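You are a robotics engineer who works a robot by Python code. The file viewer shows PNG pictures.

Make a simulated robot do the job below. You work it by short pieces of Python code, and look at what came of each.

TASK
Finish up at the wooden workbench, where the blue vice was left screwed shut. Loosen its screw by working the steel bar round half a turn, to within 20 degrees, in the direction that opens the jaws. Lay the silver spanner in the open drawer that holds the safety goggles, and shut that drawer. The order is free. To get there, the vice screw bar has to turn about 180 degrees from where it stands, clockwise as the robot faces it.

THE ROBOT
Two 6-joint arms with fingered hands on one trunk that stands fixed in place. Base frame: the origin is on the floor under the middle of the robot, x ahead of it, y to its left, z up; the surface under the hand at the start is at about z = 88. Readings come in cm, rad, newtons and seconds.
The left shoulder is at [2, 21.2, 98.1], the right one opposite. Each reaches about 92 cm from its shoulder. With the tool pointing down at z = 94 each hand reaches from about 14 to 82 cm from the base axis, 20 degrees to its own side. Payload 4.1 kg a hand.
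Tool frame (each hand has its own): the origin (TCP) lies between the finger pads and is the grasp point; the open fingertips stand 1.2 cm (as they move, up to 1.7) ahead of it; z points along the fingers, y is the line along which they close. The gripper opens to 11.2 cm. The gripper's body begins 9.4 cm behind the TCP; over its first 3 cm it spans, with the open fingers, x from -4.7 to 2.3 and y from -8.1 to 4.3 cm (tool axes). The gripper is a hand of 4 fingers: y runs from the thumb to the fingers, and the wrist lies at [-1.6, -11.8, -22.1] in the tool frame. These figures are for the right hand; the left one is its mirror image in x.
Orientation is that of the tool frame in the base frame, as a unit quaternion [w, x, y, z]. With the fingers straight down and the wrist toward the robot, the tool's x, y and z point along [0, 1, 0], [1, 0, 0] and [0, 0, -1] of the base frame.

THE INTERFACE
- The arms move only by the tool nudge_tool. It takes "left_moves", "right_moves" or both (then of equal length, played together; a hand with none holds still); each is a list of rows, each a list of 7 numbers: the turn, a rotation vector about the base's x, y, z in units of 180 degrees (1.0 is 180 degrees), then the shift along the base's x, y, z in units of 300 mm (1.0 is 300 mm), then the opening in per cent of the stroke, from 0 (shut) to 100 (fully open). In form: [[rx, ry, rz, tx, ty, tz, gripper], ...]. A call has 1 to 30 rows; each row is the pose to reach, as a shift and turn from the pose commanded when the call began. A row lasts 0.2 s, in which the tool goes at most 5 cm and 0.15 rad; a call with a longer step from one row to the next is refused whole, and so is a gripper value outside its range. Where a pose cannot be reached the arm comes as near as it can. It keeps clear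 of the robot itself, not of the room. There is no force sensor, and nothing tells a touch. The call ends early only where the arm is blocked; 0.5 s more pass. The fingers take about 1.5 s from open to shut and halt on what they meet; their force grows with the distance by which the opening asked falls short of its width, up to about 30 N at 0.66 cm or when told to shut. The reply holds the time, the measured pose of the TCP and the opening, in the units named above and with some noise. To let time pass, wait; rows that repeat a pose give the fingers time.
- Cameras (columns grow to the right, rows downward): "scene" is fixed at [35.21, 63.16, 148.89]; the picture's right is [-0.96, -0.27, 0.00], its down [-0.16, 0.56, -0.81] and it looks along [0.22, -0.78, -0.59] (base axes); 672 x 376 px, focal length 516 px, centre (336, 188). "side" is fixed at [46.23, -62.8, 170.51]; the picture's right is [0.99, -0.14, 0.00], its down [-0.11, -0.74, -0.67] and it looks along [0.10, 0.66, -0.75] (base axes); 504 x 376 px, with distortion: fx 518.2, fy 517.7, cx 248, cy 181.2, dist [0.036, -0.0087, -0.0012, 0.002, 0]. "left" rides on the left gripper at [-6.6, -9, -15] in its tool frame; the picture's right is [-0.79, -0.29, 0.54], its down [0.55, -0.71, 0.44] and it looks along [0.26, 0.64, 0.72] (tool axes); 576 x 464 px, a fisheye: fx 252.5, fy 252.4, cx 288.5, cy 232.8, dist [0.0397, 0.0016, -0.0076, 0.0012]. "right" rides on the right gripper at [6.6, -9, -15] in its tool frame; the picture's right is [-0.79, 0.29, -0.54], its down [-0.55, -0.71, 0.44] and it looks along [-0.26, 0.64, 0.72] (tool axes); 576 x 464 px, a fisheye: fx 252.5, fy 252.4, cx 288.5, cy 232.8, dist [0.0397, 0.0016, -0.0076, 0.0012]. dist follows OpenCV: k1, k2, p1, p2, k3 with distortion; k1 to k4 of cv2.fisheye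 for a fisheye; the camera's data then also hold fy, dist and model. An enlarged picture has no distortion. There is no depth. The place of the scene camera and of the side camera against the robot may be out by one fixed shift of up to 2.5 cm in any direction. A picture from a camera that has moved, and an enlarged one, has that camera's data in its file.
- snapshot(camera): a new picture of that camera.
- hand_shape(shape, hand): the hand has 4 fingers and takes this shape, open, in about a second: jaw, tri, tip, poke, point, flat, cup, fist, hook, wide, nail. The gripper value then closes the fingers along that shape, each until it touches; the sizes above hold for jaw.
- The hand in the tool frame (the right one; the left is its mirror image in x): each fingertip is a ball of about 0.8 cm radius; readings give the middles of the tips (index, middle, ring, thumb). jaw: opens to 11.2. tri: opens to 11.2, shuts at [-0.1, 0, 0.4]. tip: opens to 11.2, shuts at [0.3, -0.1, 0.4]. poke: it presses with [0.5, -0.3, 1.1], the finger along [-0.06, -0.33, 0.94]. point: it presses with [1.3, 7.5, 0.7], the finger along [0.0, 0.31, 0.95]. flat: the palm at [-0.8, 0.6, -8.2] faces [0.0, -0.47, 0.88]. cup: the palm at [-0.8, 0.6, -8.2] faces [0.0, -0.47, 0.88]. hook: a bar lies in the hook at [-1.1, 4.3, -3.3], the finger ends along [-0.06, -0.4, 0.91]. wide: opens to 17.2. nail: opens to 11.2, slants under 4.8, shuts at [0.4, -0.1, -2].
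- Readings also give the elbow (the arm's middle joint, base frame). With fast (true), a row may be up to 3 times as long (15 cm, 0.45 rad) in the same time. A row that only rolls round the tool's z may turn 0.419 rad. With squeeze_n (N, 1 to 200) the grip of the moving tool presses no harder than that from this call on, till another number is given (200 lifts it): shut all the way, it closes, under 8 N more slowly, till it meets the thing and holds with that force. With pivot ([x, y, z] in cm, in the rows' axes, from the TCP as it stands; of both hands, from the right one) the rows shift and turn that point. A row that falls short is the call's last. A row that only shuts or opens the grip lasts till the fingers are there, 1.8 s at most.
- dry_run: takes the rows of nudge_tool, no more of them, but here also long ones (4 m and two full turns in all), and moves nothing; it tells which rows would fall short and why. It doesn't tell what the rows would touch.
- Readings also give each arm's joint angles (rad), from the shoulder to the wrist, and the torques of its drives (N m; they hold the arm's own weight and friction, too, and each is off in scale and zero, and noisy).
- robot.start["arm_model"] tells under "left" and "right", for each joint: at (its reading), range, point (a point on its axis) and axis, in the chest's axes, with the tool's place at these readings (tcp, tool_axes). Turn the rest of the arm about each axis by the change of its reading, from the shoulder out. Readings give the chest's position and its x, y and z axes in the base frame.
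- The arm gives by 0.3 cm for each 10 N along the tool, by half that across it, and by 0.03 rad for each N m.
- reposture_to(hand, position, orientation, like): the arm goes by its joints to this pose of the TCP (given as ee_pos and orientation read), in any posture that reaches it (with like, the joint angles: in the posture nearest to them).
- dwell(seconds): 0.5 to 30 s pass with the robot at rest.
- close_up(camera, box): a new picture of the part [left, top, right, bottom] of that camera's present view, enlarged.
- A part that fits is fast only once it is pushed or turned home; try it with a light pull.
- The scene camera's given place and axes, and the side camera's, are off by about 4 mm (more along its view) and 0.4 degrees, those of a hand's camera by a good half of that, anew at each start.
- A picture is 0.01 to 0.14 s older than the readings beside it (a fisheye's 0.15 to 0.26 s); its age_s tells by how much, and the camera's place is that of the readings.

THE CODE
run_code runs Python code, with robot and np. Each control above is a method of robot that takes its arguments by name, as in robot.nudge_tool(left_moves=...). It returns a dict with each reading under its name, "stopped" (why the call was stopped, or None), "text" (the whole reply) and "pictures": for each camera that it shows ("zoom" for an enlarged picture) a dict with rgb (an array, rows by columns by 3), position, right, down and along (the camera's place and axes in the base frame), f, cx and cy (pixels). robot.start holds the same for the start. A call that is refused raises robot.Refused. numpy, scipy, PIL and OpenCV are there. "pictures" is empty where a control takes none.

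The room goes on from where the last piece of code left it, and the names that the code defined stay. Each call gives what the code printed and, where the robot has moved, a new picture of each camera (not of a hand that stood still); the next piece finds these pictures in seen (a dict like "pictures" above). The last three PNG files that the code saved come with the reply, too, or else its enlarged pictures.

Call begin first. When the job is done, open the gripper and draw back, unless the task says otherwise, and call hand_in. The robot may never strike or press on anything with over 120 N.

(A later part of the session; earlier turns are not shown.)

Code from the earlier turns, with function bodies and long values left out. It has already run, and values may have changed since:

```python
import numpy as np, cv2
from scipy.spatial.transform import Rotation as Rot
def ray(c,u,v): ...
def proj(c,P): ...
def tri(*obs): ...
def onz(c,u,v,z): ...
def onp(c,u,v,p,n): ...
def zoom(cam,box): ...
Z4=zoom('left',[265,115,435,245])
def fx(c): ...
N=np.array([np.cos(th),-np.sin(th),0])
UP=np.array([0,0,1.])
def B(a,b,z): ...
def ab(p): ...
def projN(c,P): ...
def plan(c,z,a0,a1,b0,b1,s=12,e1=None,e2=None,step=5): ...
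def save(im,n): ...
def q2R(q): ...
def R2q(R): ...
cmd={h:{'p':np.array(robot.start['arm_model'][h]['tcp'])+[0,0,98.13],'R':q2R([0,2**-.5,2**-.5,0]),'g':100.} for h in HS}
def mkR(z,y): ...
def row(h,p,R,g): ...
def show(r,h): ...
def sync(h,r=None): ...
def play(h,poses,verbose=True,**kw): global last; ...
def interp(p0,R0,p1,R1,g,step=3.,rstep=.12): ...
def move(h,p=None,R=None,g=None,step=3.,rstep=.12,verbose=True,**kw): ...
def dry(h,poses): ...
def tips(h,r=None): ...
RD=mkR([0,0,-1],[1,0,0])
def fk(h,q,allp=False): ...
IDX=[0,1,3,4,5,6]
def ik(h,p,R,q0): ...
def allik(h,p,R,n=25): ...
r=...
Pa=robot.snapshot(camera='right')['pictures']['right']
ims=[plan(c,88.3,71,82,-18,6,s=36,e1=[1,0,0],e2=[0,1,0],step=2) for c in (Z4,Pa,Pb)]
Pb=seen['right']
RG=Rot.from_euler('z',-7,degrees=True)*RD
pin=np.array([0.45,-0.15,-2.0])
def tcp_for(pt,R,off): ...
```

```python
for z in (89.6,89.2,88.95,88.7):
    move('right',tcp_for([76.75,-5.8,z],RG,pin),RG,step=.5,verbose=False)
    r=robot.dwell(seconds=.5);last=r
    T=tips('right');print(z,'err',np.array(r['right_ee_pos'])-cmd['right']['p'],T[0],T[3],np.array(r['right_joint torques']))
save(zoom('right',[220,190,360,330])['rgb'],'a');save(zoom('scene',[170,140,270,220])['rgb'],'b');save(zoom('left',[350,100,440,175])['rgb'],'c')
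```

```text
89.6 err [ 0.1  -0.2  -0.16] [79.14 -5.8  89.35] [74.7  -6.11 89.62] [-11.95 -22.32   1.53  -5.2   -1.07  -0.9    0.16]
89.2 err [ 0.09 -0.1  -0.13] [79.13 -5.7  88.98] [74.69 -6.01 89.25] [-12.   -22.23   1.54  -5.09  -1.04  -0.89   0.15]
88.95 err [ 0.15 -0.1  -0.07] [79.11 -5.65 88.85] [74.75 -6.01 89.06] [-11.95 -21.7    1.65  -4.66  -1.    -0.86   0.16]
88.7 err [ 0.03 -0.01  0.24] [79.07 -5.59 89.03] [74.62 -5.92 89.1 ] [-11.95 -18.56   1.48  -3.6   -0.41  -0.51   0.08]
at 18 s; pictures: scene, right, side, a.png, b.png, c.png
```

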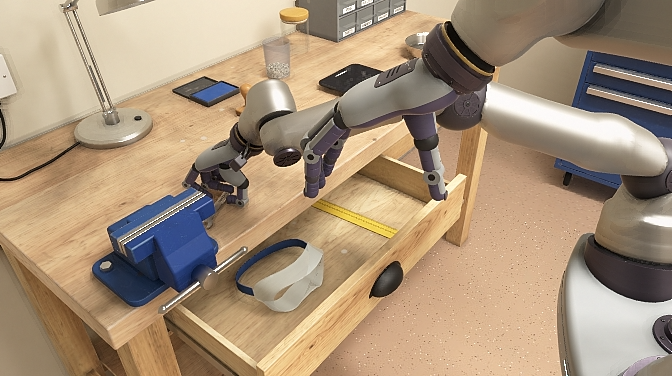

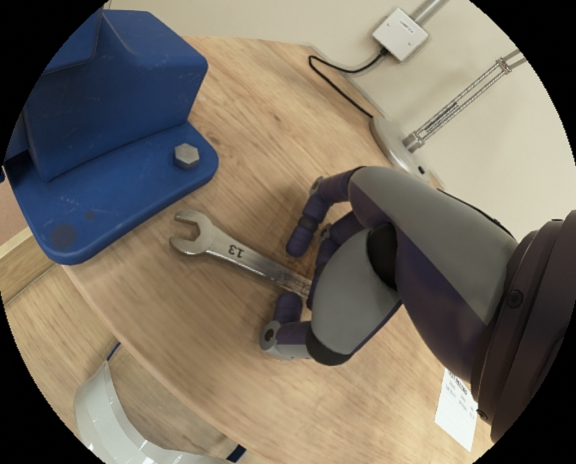

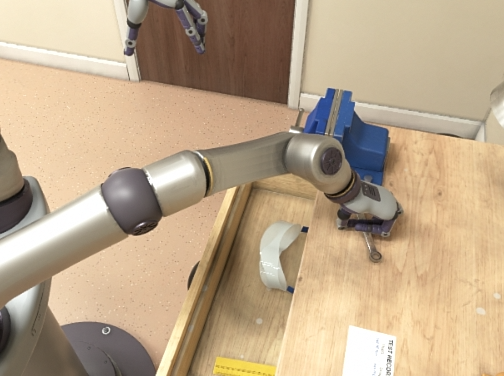

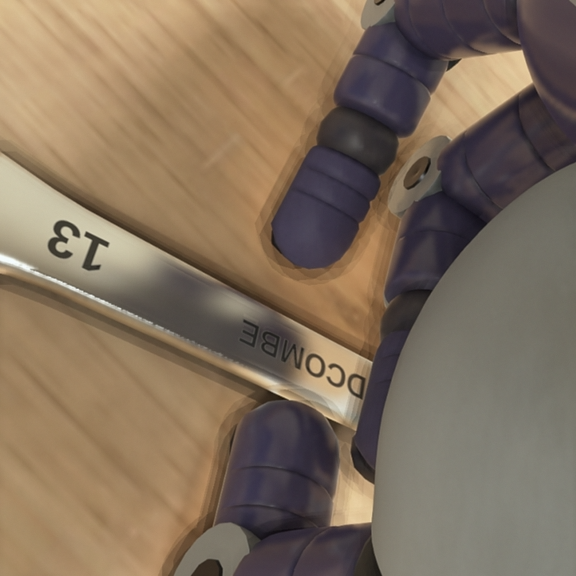

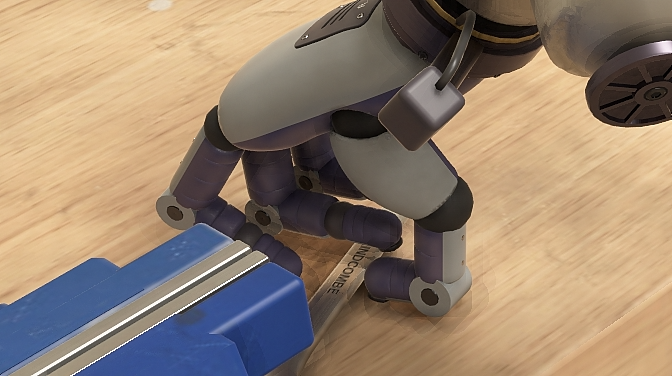

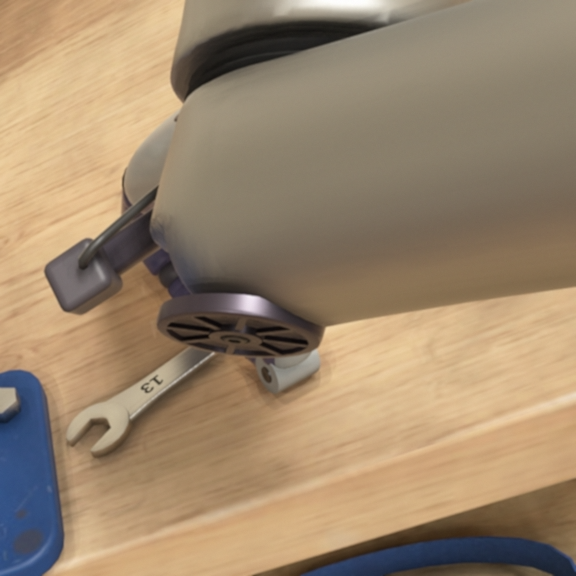

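```python
r=move('right',g=0,squeeze_n=12)
print(r['right_fingertips'],tips('right'))
save(zoom('right',[160,170,360,370])['rgb'],'a')
p=cmd['right']['p'].copy()
r=move('right',p+[0,0,2.4],step=.6)
print(r['right_fingertips'])
save(zoom('right',[160,170,360,370])['rgb'],'b');save(zoom('side',[310,165,420,275])['rgb'],'c')
```

```text
t 18.6 right pos [77.01 -6.28 86.8 ] ab [73.51 23.8  86.8 ] err [ 0.17 -0.02  0.1 ] rerr(deg) [ 0.32 -0.02  0.35] gap 1.24 stopped None
    q [-0.34  1.23  0.    0.76 -0.82  0.78  0.83] tau [-10.91 -19.28   1.78  -4.1   -0.57  -0.25   0.01] elbow [36.17, -13.13, 110.77]
[[0.7, 0.79, -1.98], [-1.18, -1.66, -3.46], [-2.67, -2.21, -4.65], [0.07, -1.87, -2.07]] [[77.88 -5.69 88.78]
 [75.22 -7.28 90.25]
 [74.5  -8.7  91.44]
 [75.16 -6.01 88.87]]
t 20.1 right pos [76.79 -6.23 88.99] ab [73.29 23.76 88.99] err [-0.05  0.03 -0.11] rerr(deg) [0.17 0.15 0.35] gap 0.45 stopped None
    q [-0.35  1.23  0.    0.69 -0.77  0.85  0.76] tau [-12.49 -22.52   1.51  -5.11  -1.25  -1.09   0.21] elbow [35.95, -12.79, 111.09]
[[0.69, 0.91, -1.81], [-1.13, -2.02, -5.19], [-2.75, -2.35, -6.07], [0.09, -1.39, -1.96]]
at 20 s; pictures: scene, right, side, a.png, b.png, c.png
```

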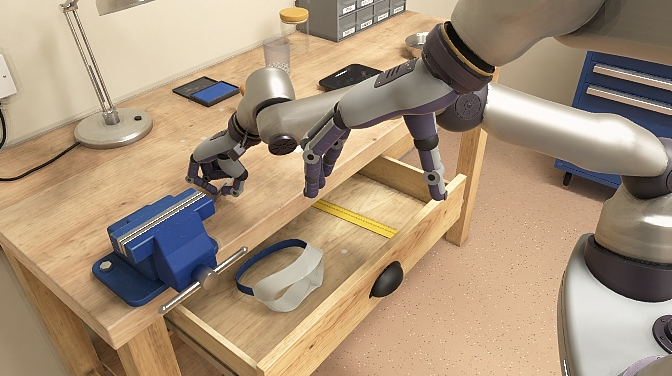

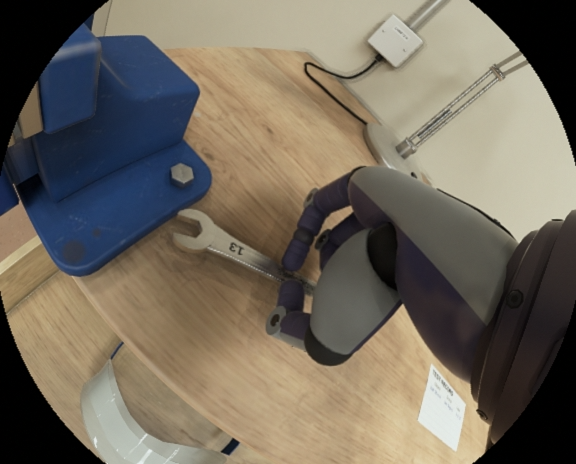

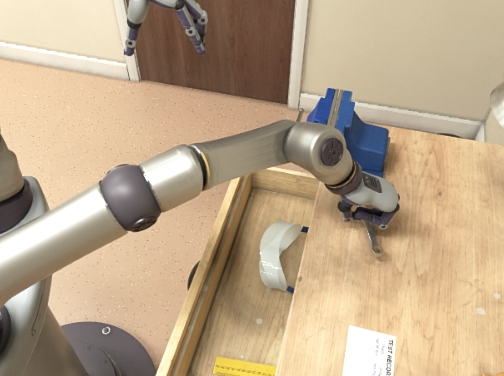

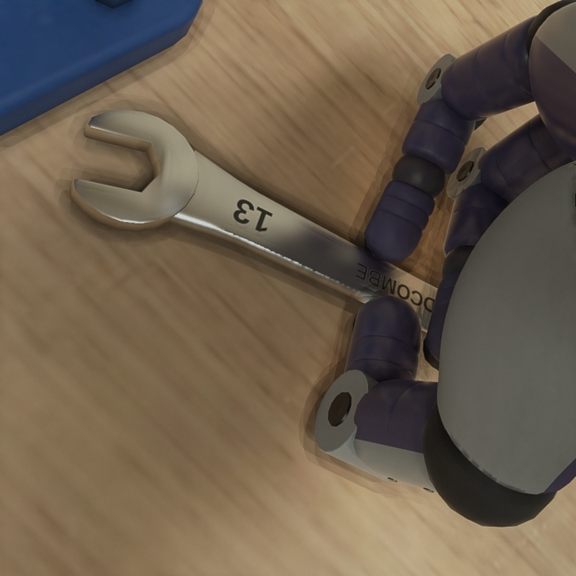

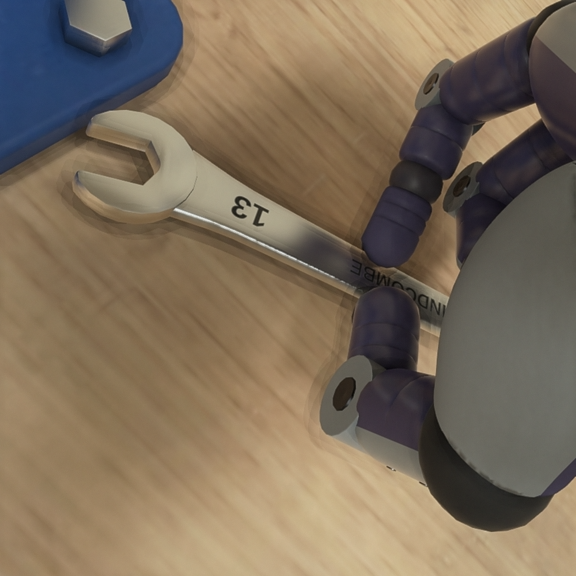

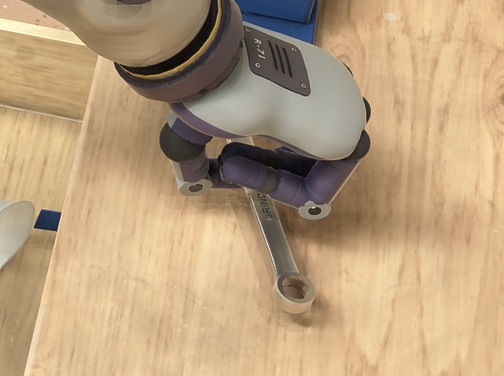

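```python
RP=Rot.from_euler('z',1.4,degrees=True)*RD
tgt=lambda z:tcp_for(B(55.7,7.8,z),RP,pin)
_=dry('right',[(tgt(92.5),RP),(tgt(82),RP),(tgt(73.3),RP)])
for z in (92.5,73.3):
    q,e=ik('right',tgt(z),RP,last['right_joint angles']);print(q,e,fk('right',q,1)[2][[3,5]])
def smooth(h,p,R=None,n=15,g=None,**kw):
    c=cmd[h];p=np.array(p,float);R=c['R'] if R is None else R;g=c['g'] if g is None else g
    rv=(R*c['R'].inv()).as_rotvec();ts=(1-np.cos(np.pi*np.arange(1,n+1)/n))/2
    return play(h,[(c['p']+(p-c['p'])*t,Rot.from_rotvec(rv*t)*c['R'],g) for t in ts],**kw)
smooth('right',cmd['right']['p']+[-1,-1,1.3],n=5)
smooth('right',tgt(92.3),RP,n=22)
robot.dwell(seconds=.5)
```

```text
every row is in reach
right fingertips at the last pose, as now bent (base frame): [[55.5, -13.9, 73.0], [52.6, -15.8, 76.4], [52.3, -17.5, 77.3], [53.2, -14.6, 73.2]]
[-0.18  0.46  0.    2.17 -1.85  0.39  1.79] 4.877236345169199e-09 [[ 21.33 -28.74 129.24]
 [ 42.81 -16.59 112.64]]
[ 0.08  0.87  0.    2.14 -2.75  0.59  2.52] 1.9195860788292748e-08 [[ 32.8  -30.6  117.14]
 [ 42.81 -16.58  93.44]]
t 21.6 right pos [75.83 -7.28 90.21] ab [72.8  22.42 90.21] err [-0.01 -0.02 -0.19] rerr(deg) [0.17 0.15 0.19] gap 0.42 stopped None
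    q [-0.35  1.14  0.    0.84 -0.81  0.8   0.82] tau [-12.62 -21.44   1.36  -5.39  -1.07  -0.88   0.1 ] elbow [35.47, -13.99, 113.73]
t 26.3 right pos [ 54.75 -14.55  90.3 ] ab [56.14  7.61 90.3 ] err [0.17 0.1  0.  ] rerr(deg) [ 0.08 -0.08 -0.02] gap 0.43 stopped None
    q [-0.18  0.46  0.    2.17 -1.87  0.39  1.81] tau [ -7.33 -13.41   1.49  -4.05  -0.41  -0.03   0.22] elbow [21.32, -28.95, 129.14]
at 27 s; pictures: scene, right, side
```

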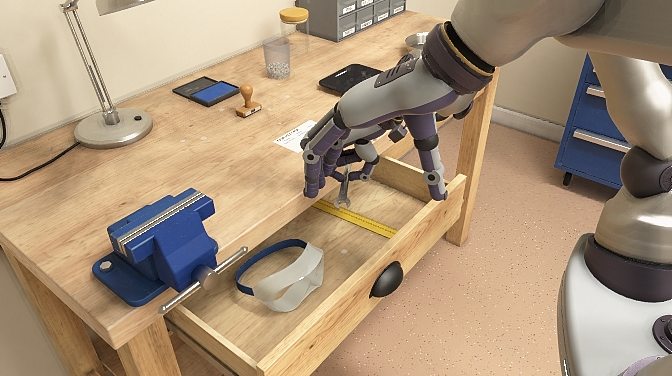

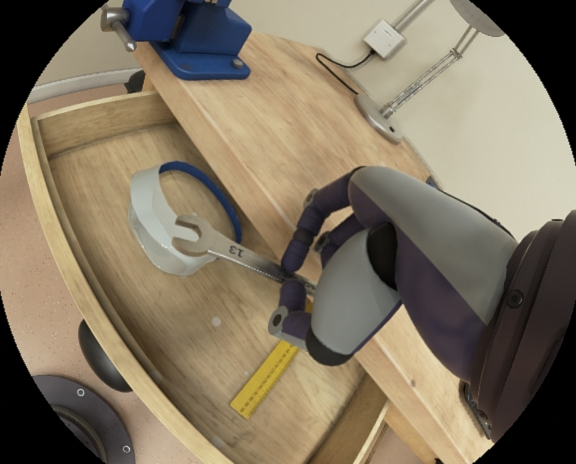

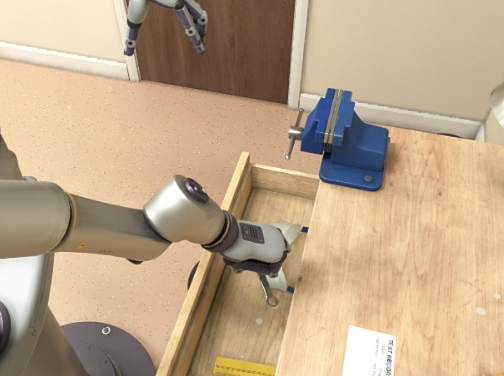

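```python
smooth('right',tcp_for(B(55.2,7.8,77.5),RP,pin),RP,n=16)
last=robot.dwell(seconds=.5)
save(zoom('scene',[280,130,450,280])['rgb'],'a');save(zoom('left',[400,140,576,290])['rgb'],'b');save(zoom('side',[170,200,330,376])['rgb'],'c')
```

```text
t 30.4 right pos [ 53.97 -14.49  75.49] ab [55.39  7.36 75.49] err [-0.15 -0.03 -0.01] rerr(deg) [ 0.08 -0.08 -0.02] gap 0.41 stopped None
    q [ 0.03  0.77  0.    2.19 -2.66  0.55  2.46] tau [ -8.23 -16.42   1.64  -2.51  -0.25   0.77   0.23] elbow [30.27, -30.24, 120.67]
at 31 s; pictures: scene, right, side, a.png, b.png, c.png
```

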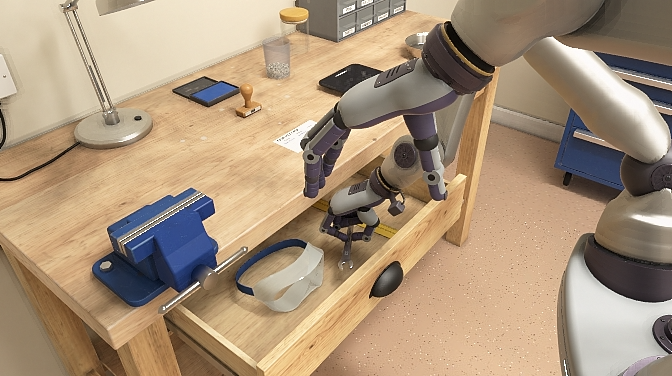

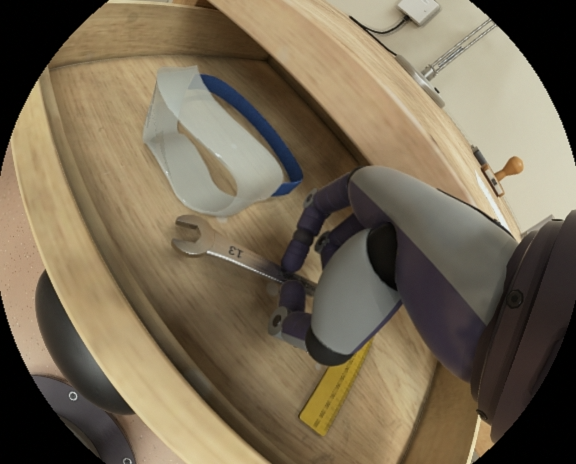

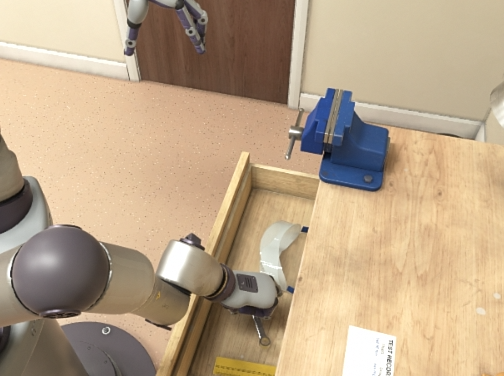

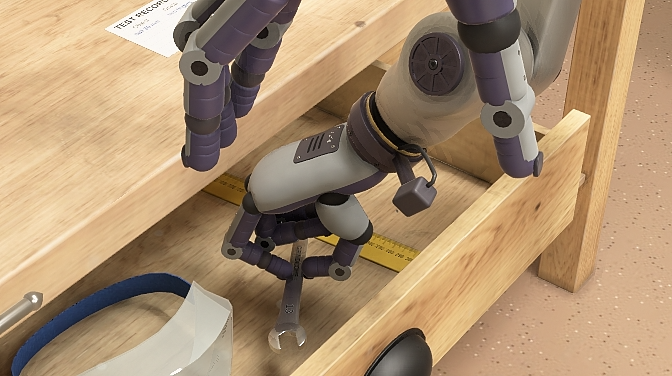

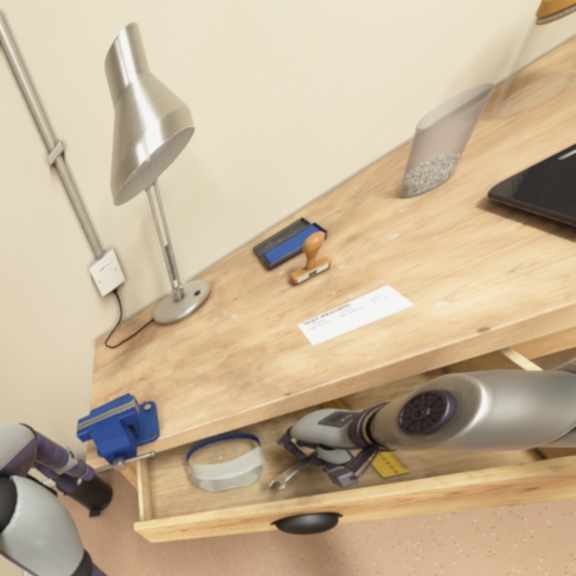

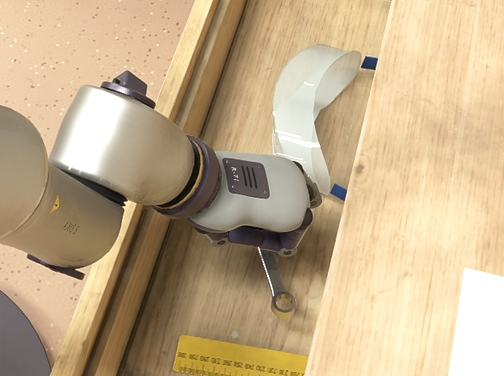

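```python
smooth('right',tcp_for(B(55.8,8.2,74.6),RP,pin),RP,n=6)
t0=np.array(robot.dwell(seconds=.5)['right_joint torques'])
for z in (74.2,73.9,73.6,73.35,73.1):
    move('right',tcp_for(B(55.8,8.2,z),RP,pin),RP,step=.5,verbose=False)
    r=robot.dwell(seconds=.5);last=r
    T=tips('right');dt=np.array(r['right_joint torques'])-t0
    print(z,'err',np.array(r['right_ee_pos'])-cmd['right']['p'],T[0],T[3],dt,r['right_finger_gap'])
    if dt[1]>0.7: break
save(zoom('scene',[300,180,420,290])['rgb'],'a');save(zoom('right',[160,170,360,370])['rgb'],'b')
```

```text
t 32.3 right pos [ 54.79 -14.21  72.45] ab [56.04  7.94 72.45] err [-0.04  0.11 -0.15] rerr(deg) [ 0.08 -0.08 -0.02] gap 0.41 stopped None
    q [ 0.06  0.85  0.    2.14 -2.71  0.57  2.5 ] tau [ -8.29 -16.24   1.56  -2.3   -0.26   0.84   0.23] elbow [32.48, -30.5, 118.08]
74.2 err [ 0.01 -0.1  -0.01] [ 55.72 -13.69  74.1 ] [ 53.51 -14.48  74.09] [-0.07  0.05  0.09 -0.35 -0.04  0.01  0.04] 0.41
73.9 err [ 0.05  0.08 -0.06] [ 55.76 -13.51  73.75] [ 53.55 -14.3   73.74] [-0.24  0.04  0.07 -0.11 -0.04  0.01 -0.03] 0.42
73.6 err [ 0.02 -0.09  0.02] [ 55.73 -13.68  73.53] [ 53.47 -14.47  73.54] [-0.12 -0.1  -0.08 -0.16 -0.02  0.04 -0.02] 0.42
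73.35 err [-0.12 -0.11 -0.08] [ 55.54 -13.75  73.19] [ 53.33 -14.49  73.19] [ 1.42  1.31 -0.1   0.14  0.16 -0.09 -0.09] 0.45
at 37 s; pictures: scene, right, side, a.png, b.png
```

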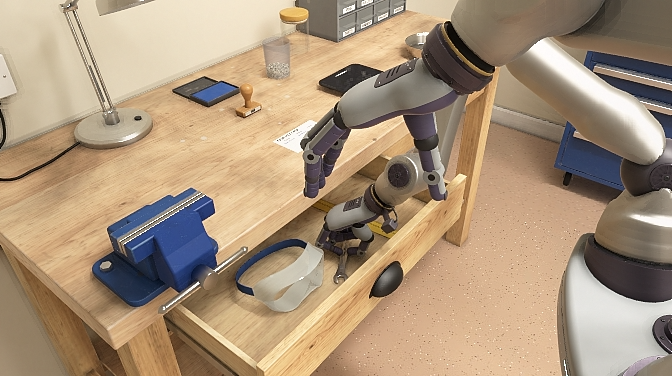

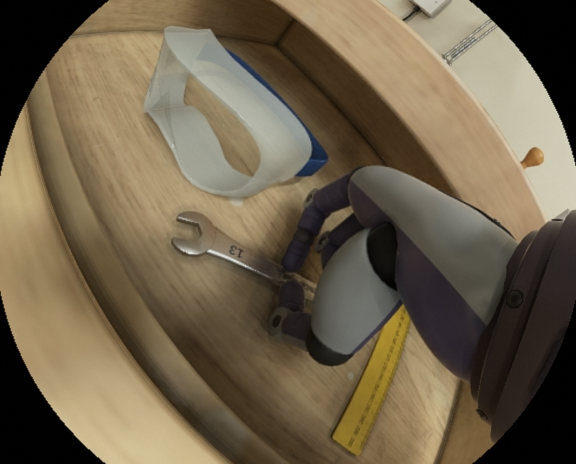

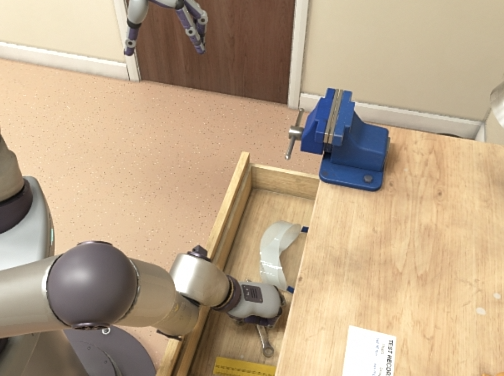

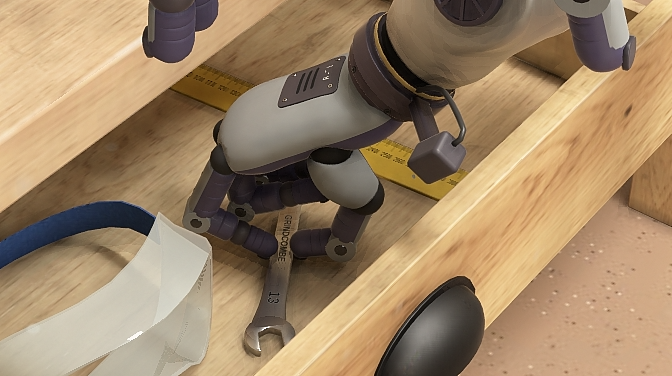

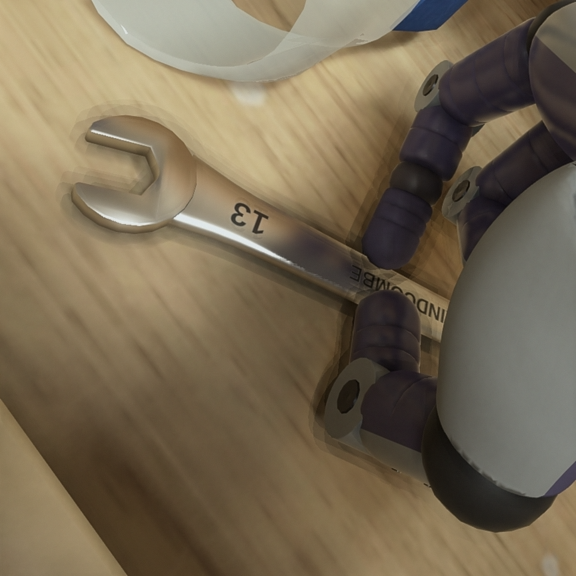

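```python
move('right',g=24)
robot.dwell(seconds=.5)
move('right',tcp_for(B(55.5,8.0,76),RP,pin),step=.7)
save(zoom('right',[130,150,400,420])['rgb'],'a')
move('right',tcp_for(B(54.8,7.6,80),RP,pin),step=1.5,verbose=False)
move('right',tcp_for(B(54.8,7.6,99),RP,pin),step=2.5)
```

```text
t 38.5 right pos [ 54.92 -14.32  71.18] ab [56.21  7.89 71.18] err [ 0.09 -0.   -0.17] rerr(deg) [ 0.08 -0.08 -0.02] gap 2.66 stopped None
    q [ 0.07  0.88  0.    2.13 -2.74  0.59  2.52] tau [ -8.98 -16.55   1.74  -2.33  -0.15   0.65   0.14] elbow [32.81, -30.37, 116.82]
t 40.2 right pos [ 54.6 -14.5  73.9] ab [55.98  7.6  73.9 ] err [ 0.13 -0.11 -0.1 ] rerr(deg) [ 0.08 -0.08 -0.02] gap 2.66 stopped None
    q [ 0.05  0.81  0.    2.16 -2.69  0.56  2.48] tau [ -9.02 -16.02   1.43  -2.39  -0.09   0.6    0.13] elbow [31.27, -30.09, 119.31]
t 43.2 right pos [ 53.82 -14.53  96.73] ab [55.27  7.27 96.73] err [ 0.15 -0.04 -0.27] rerr(deg) [ 0.08 -0.08 -0.02] gap 2.66 stopped None
    q [-0.31  0.36  0.    2.1  -1.36  0.45  1.37] tau [ -7.08 -11.07   1.46  -4.64  -0.7   -0.3    0.24] elbow [17.49, -28.07, 131.55]
at 43 s; pictures: scene, right, side, a.png
```

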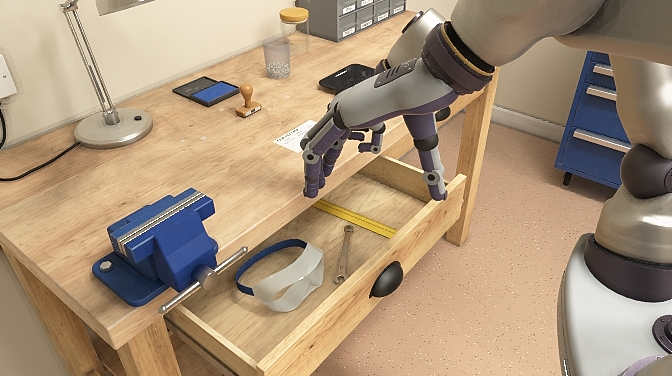

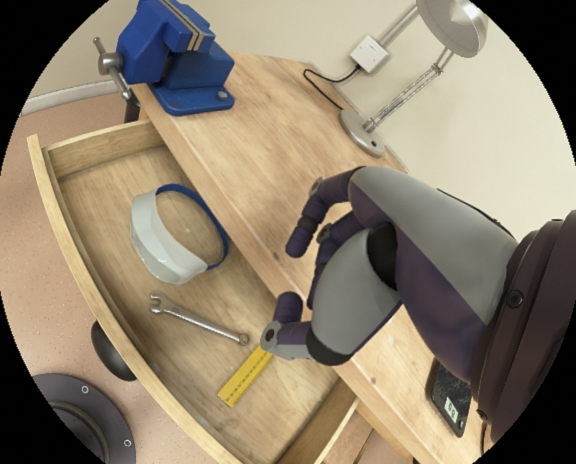

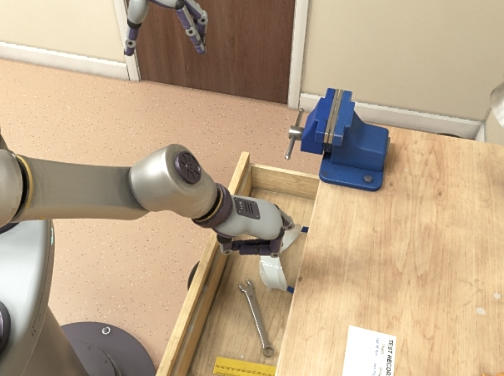

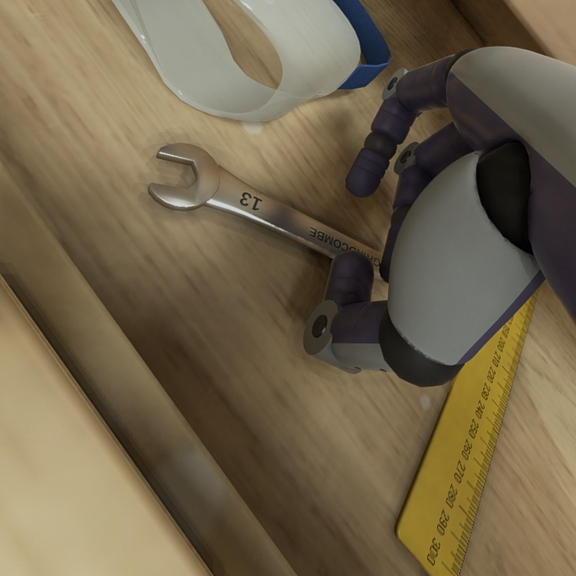

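```python
move('right',[42,-34,106],Rot.from_euler('z',-10,degrees=True)*RD)
last=robot.dwell(seconds=.5)
Pr=robot.snapshot(camera='right')['pictures']['right']
Za=zoom('scene',[90,260,300,376]);Zb=zoom('scene',[370,70,520,260])
save(Za['rgb'],'a');save(Zb['rgb'],'b')
Zc=zoom('left',[270,170,400,300]);save(Zc['rgb'],'c')
```

```text
t 45.5 right pos [ 41.85 -33.89 105.84] ab [ 51.66 -15.2  105.84] err [-0.15  0.11 -0.16] rerr(deg) [ 0.15 -0.18  0.02] gap 2.66 stopped None
    q [-0.1  -0.13  0.    2.16 -0.82  0.62  0.72] tau [-2.45 -5.19  1.63 -4.79 -0.94 -1.05  0.12] elbow [0.57, -34.21, 133.05]
at 46 s; pictures: scene, right, side, a.png, b.png, c.png
```

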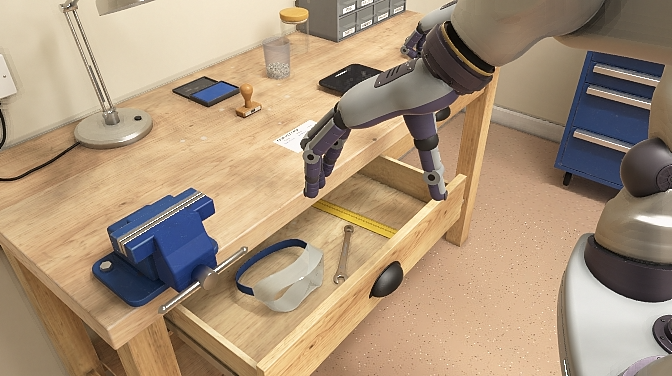

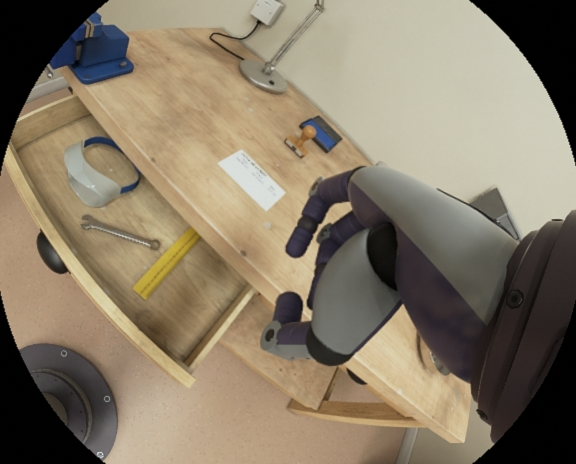

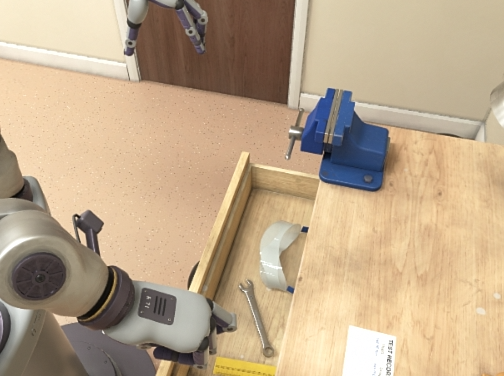

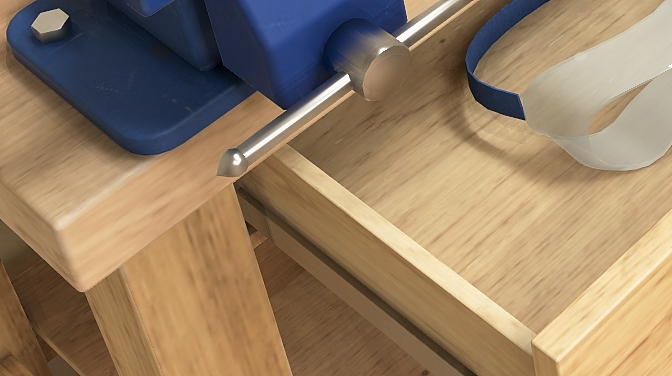

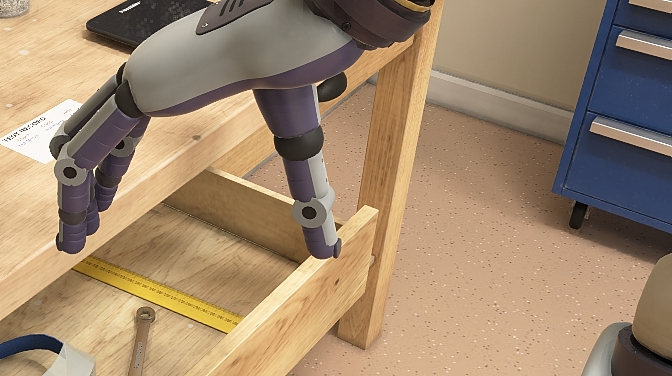

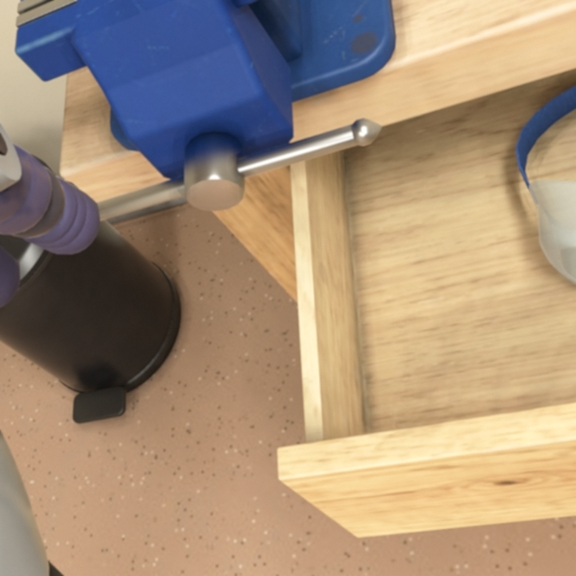

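```python
P,e=tri((fx(Zb),332,86),(Pr,357,377));print('knob2',ab(P),e)
P,e=tri((fx(Zb),366,348),(Pr,290,410));print('leg foot',ab(P),e, ab(onz(fx(Zb),366,348,0)))
print('left leg',ab(onp(fx(Za),120,272,B(0,0,84),UP)))
P,e=tri((fx(Za),548,352),(Zc,279,480));print('front corner',ab(P),e)
P,e=tri((fx(Zb),378,209),(Pr,192,387));print('front corner R',ab(P),e)
print('bottom of front',ab(onp(Zc,358,536,B(43.8,0,0),N)))
def RB(p,yaw=0,roll=0):
    p=np.radians(p);R=mkR(np.cos(p)*N-np.sin(p)*UP,np.sin(p)*N+np.cos(p)*UP)
    return Rot.from_euler('z',yaw,degrees=True)*R*Rot.from_euler('z',roll,degrees=True)
q0=last['left_joint angles']
for pitch in (35,45,55,65):
    q=q0
    for a,z in ((40,95),(40,78),(52,78),(66,78)):
        q,e=ik('left',B(a,20,z),RB(pitch),q);print(pitch,a,z,q,round(e,2),fk('left',q,1)[2][[3,5]].round(0).tolist())
```

```text
knob2 [ 64.37 -49.49  78.86] [0.29 0.29]
leg foot [ 65.49 -85.76   2.26] [0.42 0.42] [ 66.77 -88.02   0.  ]
left leg [61.98 52.85 84.  ]
front corner [44.14 43.09 82.6 ] [0.09 0.09]
front corner R [ 43.26 -19.19  83.04] [0.17 0.17]
bottom of front [43.8  42.63 72.16]
35 40 95 [-0.72  0.7   0.    2.57  0.46 -1.54 -0.3 ] 4.13 [[22.0, 14.0, 129.0], [24.0, 10.0, 101.0]]
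35 40 78 [-0.37  1.23  0.    2.57  0.01 -2.01 -0.32] 3.12 [[36.0, 12.0, 111.0], [25.0, 14.0, 84.0]]
35 52 78 [-0.36  1.26  0.    2.21 -0.03 -1.8  -0.33] 0.0 [[36.0, 12.0, 110.0], [33.0, 10.0, 81.0]]
35 66 78 [-0.36  1.33  0.    1.66 -0.02 -1.32 -0.32] 0.0 [[37.0, 11.0, 108.0], [46.0, 4.0, 81.0]]
45 40 95 [-0.68  0.51  0.    2.57  0.43 -1.19 -0.39] 2.21 [[18.0, 19.0, 132.0], [24.0, 12.0, 105.0]]
45 40 78 [-0.45  1.26  0.    2.57  0.17 -2.   -0.23] 1.2 [[35.0, 9.0, 111.0], [23.0, 13.0, 85.0]]
45 52 78 [-0.4   1.15  0.    2.22  0.07 -1.53 -0.32] 0.0 [[35.0, 12.0, 114.0], [34.0, 9.0, 85.0]]
45 66 78 [-0.39  1.24  0.    1.66  0.07 -1.07 -0.35] 0.0 [[36.0, 11.0, 111.0], [47.0, 4.0, 85.0]]
55 40 95 [-0.66  0.42  0.    2.55  0.43 -0.99 -0.43] 0.0 [[17.0, 22.0, 133.0], [25.0, 13.0, 106.0]]
55 40 78 [-0.49  1.08  0.    2.57  0.23 -1.62 -0.25] 0.94 [[32.0, 11.0, 117.0], [25.0, 12.0, 89.0]]
55 52 78 [-0.43  1.04  0.    2.18  0.16 -1.22 -0.34] 0.0 [[33.0, 13.0, 118.0], [36.0, 9.0, 89.0]]
55 66 78 [-0.42  1.18  0.    1.59  0.2  -0.78 -0.43] 0.0 [[35.0, 11.0, 113.0], [49.0, 3.0, 89.0]]
65 40 95 [-0.33  0.32  0.    2.55 -2.86  0.71  2.61] 1.5 [[16.0, 28.0, 132.0], [27.0, 10.0, 111.0]]
65 40 78 [-0.27  0.89  0.    2.57 -2.86  1.26  2.7 ] 4.36 [[32.0, 20.0, 120.0], [27.0, 6.0, 95.0]]
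65 52 78 [-0.27  0.94  0.    2.16 -2.86  0.93  2.62] 3.42 [[33.0, 20.0, 119.0], [38.0, 3.0, 95.0]]
65 66 78 [-0.25  1.14  0.    1.57 -2.86  0.53  2.54] 1.95 [[36.0, 17.0, 113.0], [51.0, -0.0, 94.0]]
at 46 s; pictures: none, as the robot has not moved
```

```python
r=robot.hand_shape(shape='point',hand='left');last=r
print(r['left_fingertips'],r['left_finger_gap'],r['left_shape'])
tipL=np.array([-1.3,7.5,0.7])
qn=[-0.4,1.1,0,2.2,0.1,-1.4,-0.3]
for b in (22,28):
  for pitch,yaw in ((45,0),(55,0),(45,-20),(55,-20),(65,-20),(55,-30)):
    q=qn;s=''
    for a,z in ((42,90),(42,76),(66,76)):
        R=RB(pitch,yaw);q,e=ik('left',tcp_for(B(a,b,z),R,tipL),R,q);s+=f' {q[IDX]} {e:.1f} |'
    print(b,pitch,yaw,s)
save(zoom('scene',[270,40,500,230])['rgb'],'a');save(zoom('side',[100,0,260,110])['rgb'],'b')
```

```text
[[-1.38, 7.71, -0.38], [1.15, -2.32, -4.4], [2.71, -2.64, -5.11], [-2.12, 3.54, -2.8]] 0.0 point
22 45 0  [-0.61  0.9   2.57  0.48 -1.55 -0.27] 6.6 | [-0.09  1.35  2.57 -0.27 -2.01 -0.52] 2.6 | [-0.26  1.33  1.82 -0.06 -1.31 -0.33] 0.0 |
22 55 0  [-0.55  0.56  2.57  0.43 -0.99 -0.44] 4.8 | [-0.33  1.34  2.57  0.14 -1.93 -0.29] 3.1 | [-0.31  1.21  1.85  0.04 -1.06 -0.36] 0.0 |
22 45 -20  [ 0.18  0.7   2.57 -0.95 -1.23 -0.31] 3.9 | [ 0.29  1.16  2.55 -0.87 -1.55 -0.73] 0.0 | [-0.04  1.28  1.75 -0.66 -1.11 -0.2 ] 0.0 |
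22 55 -20  [ 0.01  0.52  2.57 -0.74 -0.9  -0.19] 3.6 | [ 0.19  1.02  2.57 -0.71 -1.35 -0.61] 1.0 | [-0.09  1.17  1.79 -0.6  -0.88 -0.18] 0.0 |
22 65 -20  [-0.16  0.39  2.57 -0.47 -0.64 -0.22] 1.9 | [ 0.05  0.87  2.57 -0.51 -1.09 -0.51] 1.1 | [-0.15  1.09  1.77 -0.55 -0.61 -0.15] 0.0 |
22 55 -30  [ 0.14  0.53  2.57 -1.   -0.95 -0.19] 0.9 | [ 0.27  0.96  2.49 -0.94 -1.16 -0.55] 0.0 | [ 0.    1.19  1.67 -0.98 -0.81  0.03] 0.0 |
28 45 0  [-0.14  0.63  2.57 -0.14 -1.18 -0.35] 6.6 | [ 0.2   1.28  2.57 -0.56 -1.93 -0.69] 1.5 | [-0.13  1.28  1.81 -0.2  -1.26 -0.32] 0.0 |
28 55 0  [-0.27  0.47  2.57  0.1  -0.88 -0.42] 4.6 | [ 0.06  1.11  2.57 -0.31 -1.62 -0.51] 3.0 | [-0.17  1.17  1.84 -0.1  -1.01 -0.34] 0.0 |
28 45 -20  [ 0.32  0.65  2.57 -1.02 -1.23 -0.32] 1.5 | [ 0.45  1.07  2.46 -1.03 -1.39 -0.62] 0.0 | [ 0.08  1.26  1.68 -0.82 -1.06 -0.12] 0.0 |
28 55 -20  [ 0.22  0.5   2.57 -0.92 -0.96 -0.19] 1.4 | [ 0.35  0.93  2.51 -0.85 -1.23 -0.57] 0.0 | [ 0.03  1.15  1.72 -0.78 -0.83 -0.08] 0.0 |
28 65 -20  [ 0.08  0.37  2.57 -0.78 -0.71 -0.15] 0.3 | [ 0.23  0.81  2.53 -0.69 -1.01 -0.5 ] 0.0 | [-0.03  1.07  1.72 -0.77 -0.59 -0.02] 0.0 |
28 55 -30  [ 0.31  0.51  2.49 -1.2  -0.93 -0.1 ] 0.0 | [ 0.43  0.91  2.38 -1.15 -1.04 -0.41] 0.0 | [ 0.12  1.19  1.57 -1.2  -0.8   0.17] 0.0 |
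at 48 s; pictures: scene, left, side, a.png, b.png
```

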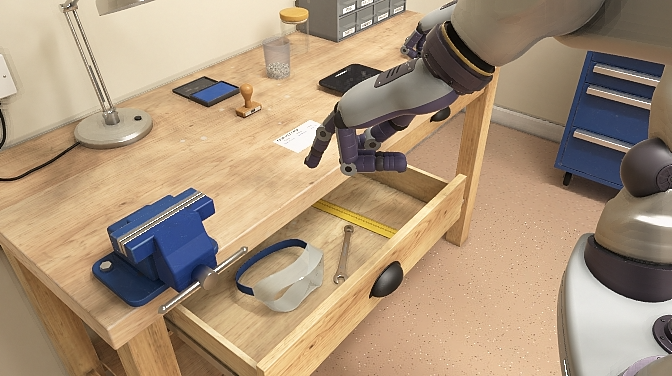

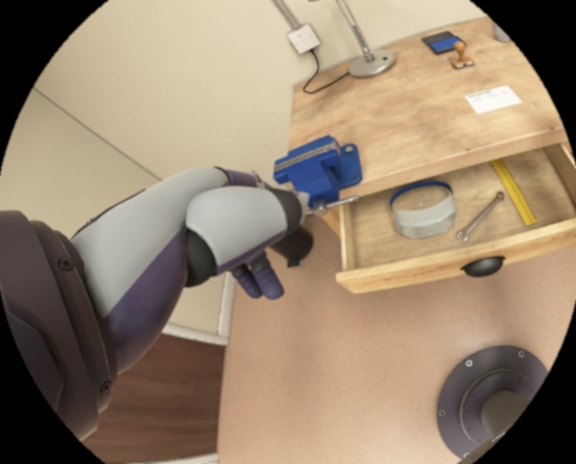

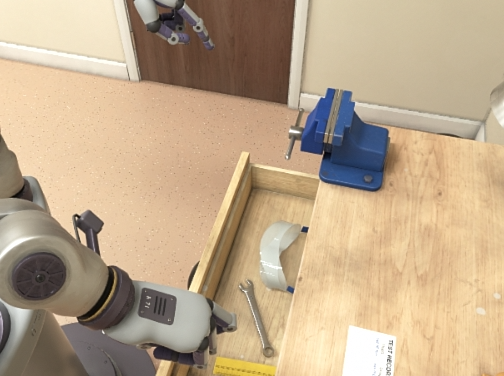

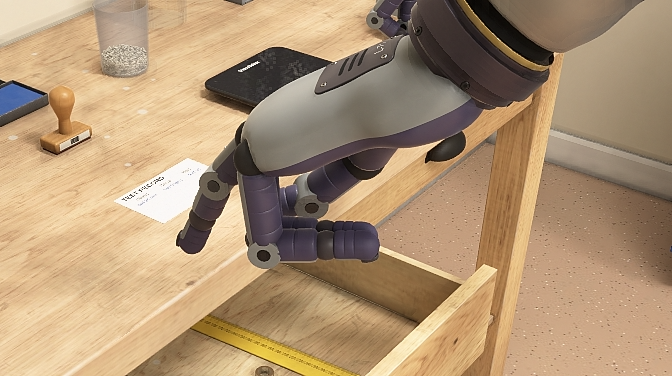

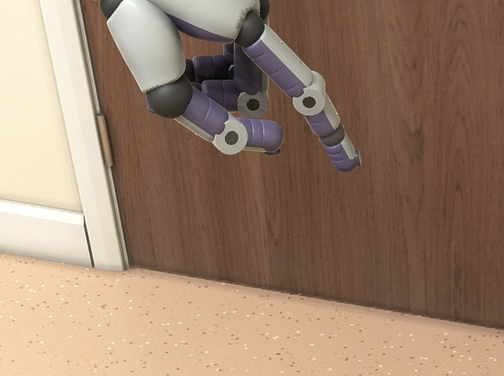

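```python
tipL=np.array([-1.38,7.71,-0.38])
cmd['left']['g']=0.
R0=RB(55,-32)
q=[0.3,0.5,0,2.4,-1.2,-0.9,-0.1]
for a,b,z in ((44,36,110),(43,32,98),(41.5,28,88),(41.5,26,82),(41.5,26,77)):
    q,e=ik('left',tcp_for(B(a,b,z),R0,tipL),R0,q);print(a,b,z,q,round(e,2),fk('left',q,1)[2][[3,5]].round(0).tolist())
    if z==110: qA=q.copy()
q0=np.array(last['left_joint angles'])
for t in np.linspace(0,1,7):
    p,R,P=fk('left',q0+(qA-q0)*t,1);print(ab(p+R.apply(tipL)),P[5])
```

```text
44 36 110 [ 0.36  0.25  0.    2.03 -1.86 -0.94  0.83] 0.0 [[14.0, 37.0, 130.0], [40.0, 41.0, 117.0]]
43 32 98 [ 0.35  0.39  0.    2.31 -1.52 -0.89  0.3 ] 0.0 [[18.0, 38.0, 127.0], [38.0, 38.0, 105.0]]
41.5 28 88 [ 0.35  0.6   0.    2.46 -1.24 -0.95 -0.15] 0.0 [[25.0, 39.0, 122.0], [35.0, 35.0, 95.0]]
41.5 26 82 [ 0.34  0.78  0.    2.46 -1.13 -1.02 -0.35] 0.0 [[29.0, 38.0, 117.0], [34.0, 33.0, 89.0]]
41.5 26 77 [ 0.39  0.92  0.    2.4  -1.13 -1.05 -0.44] 0.0 [[31.0, 39.0, 113.0], [34.0, 33.0, 84.0]]
[ 40.08  34.82 115.82] [ 30.87  19.75 137.6 ]
[ 46.16  38.96 117.84] [ 34.17  22.36 135.12]
[ 50.29  41.35 118.87] [ 36.97  25.48 132.19]
[ 52.4   41.84 118.27] [ 39.13  29.04 128.82]
[ 52.22  40.72 116.04] [ 40.51  32.95 125.04]
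[ 49.43  38.55 112.89] [ 40.97  37.09 120.95]
[ 44.  36. 110.] [ 40.43  41.29 116.62]
at 48 s; pictures: none, as the robot has not moved
```

```python
def repo(h,p,R,like):
    global last
    r=robot.reposture_to(hand=h,position=[float(x) for x in p],orientation=[float(x) for x in R2q(R)],like=[float(x) for x in like]);last=r
    cmd[h].update(p=np.array(p,float),R=R);show(r,h);return r
repo('left',tcp_for(B(44,36,110),R0,tipL),R0,qA)
W=[(tcp_for(B(*x),R0,tipL),R0) for x in ((43,32,98),(41.3,28,88),(41.3,26,82),(41.3,26,77))]
_=dry('left',W)
```

```text
t 50.6 left pos [ 52.04  22.16 105.31] ab [ 39.53  40.46 105.31] err [-0.01  0.06  0.04] rerr(deg) [ 0.02  0.17 -0.05] gap 10.57 stopped None
    q [ 0.36  0.25  0.    2.02 -1.87 -0.94  0.84] tau [ -5.18 -14.75  -0.4   -7.27   0.66  -0.84  -0.01] elbow [13.95, 37.63, 129.71]
every row is in reach
left fingertips at the last pose, as now bent (base frame): [[48.0, 8.4, 76.5], [43.8, 18.5, 75.0], [44.7, 20.0, 75.2], [44.8, 11.9, 76.7]]
at 51 s; pictures: scene, left, side
```

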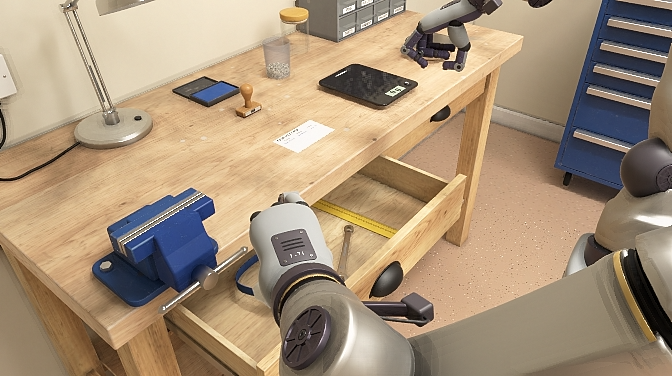

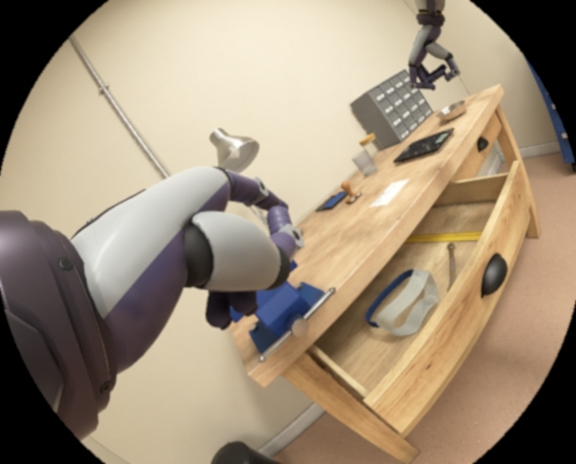

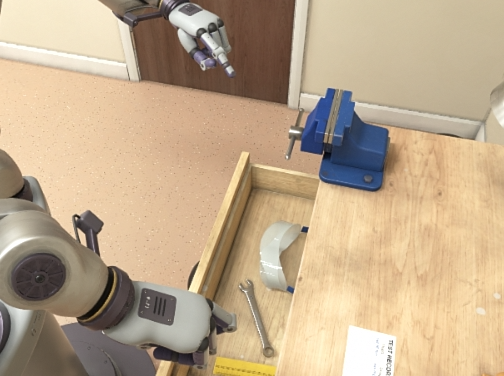

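```python
robot.dwell(seconds=.5)
V1=zoom('left',[235,255,355,375]);save(V1['rgb'],'a')
Vs0=zoom('side',[275,80,375,180]);save(Vs0['rgb'],'b')
for p,R in W: move('left',p,R,step=2.5,verbose=False)
last=robot.dwell(seconds=.5);show(last,'left');print(ab(tips('left')[0]),last['left_fingertips'])
save(zoom('side',[130,110,330,270])['rgb'],'c')
```

```text
t 56.7 left pos [45.7  14.04 72.1 ] ab [36.8  30.52 72.1 ] err [-0.01  0.14 -0.17] rerr(deg) [0.13 0.16 0.2 ] gap 10.57 stopped None
    q [ 0.39  0.92  0.    2.41 -1.13 -1.04 -0.44] tau [ -6.51 -18.42  -0.25  -0.21  -0.62  -1.06  -0.01] elbow [31.02, 39.56, 112.52]
[41.03 26.32 76.28] [[-1.35, 7.16, -0.11], [1.1, -2.37, -5.05], [2.72, -2.75, -5.57], [-1.89, 3.39, -3.0]]
at 57 s; pictures: scene, left, side, a.png, b.png, c.png
```

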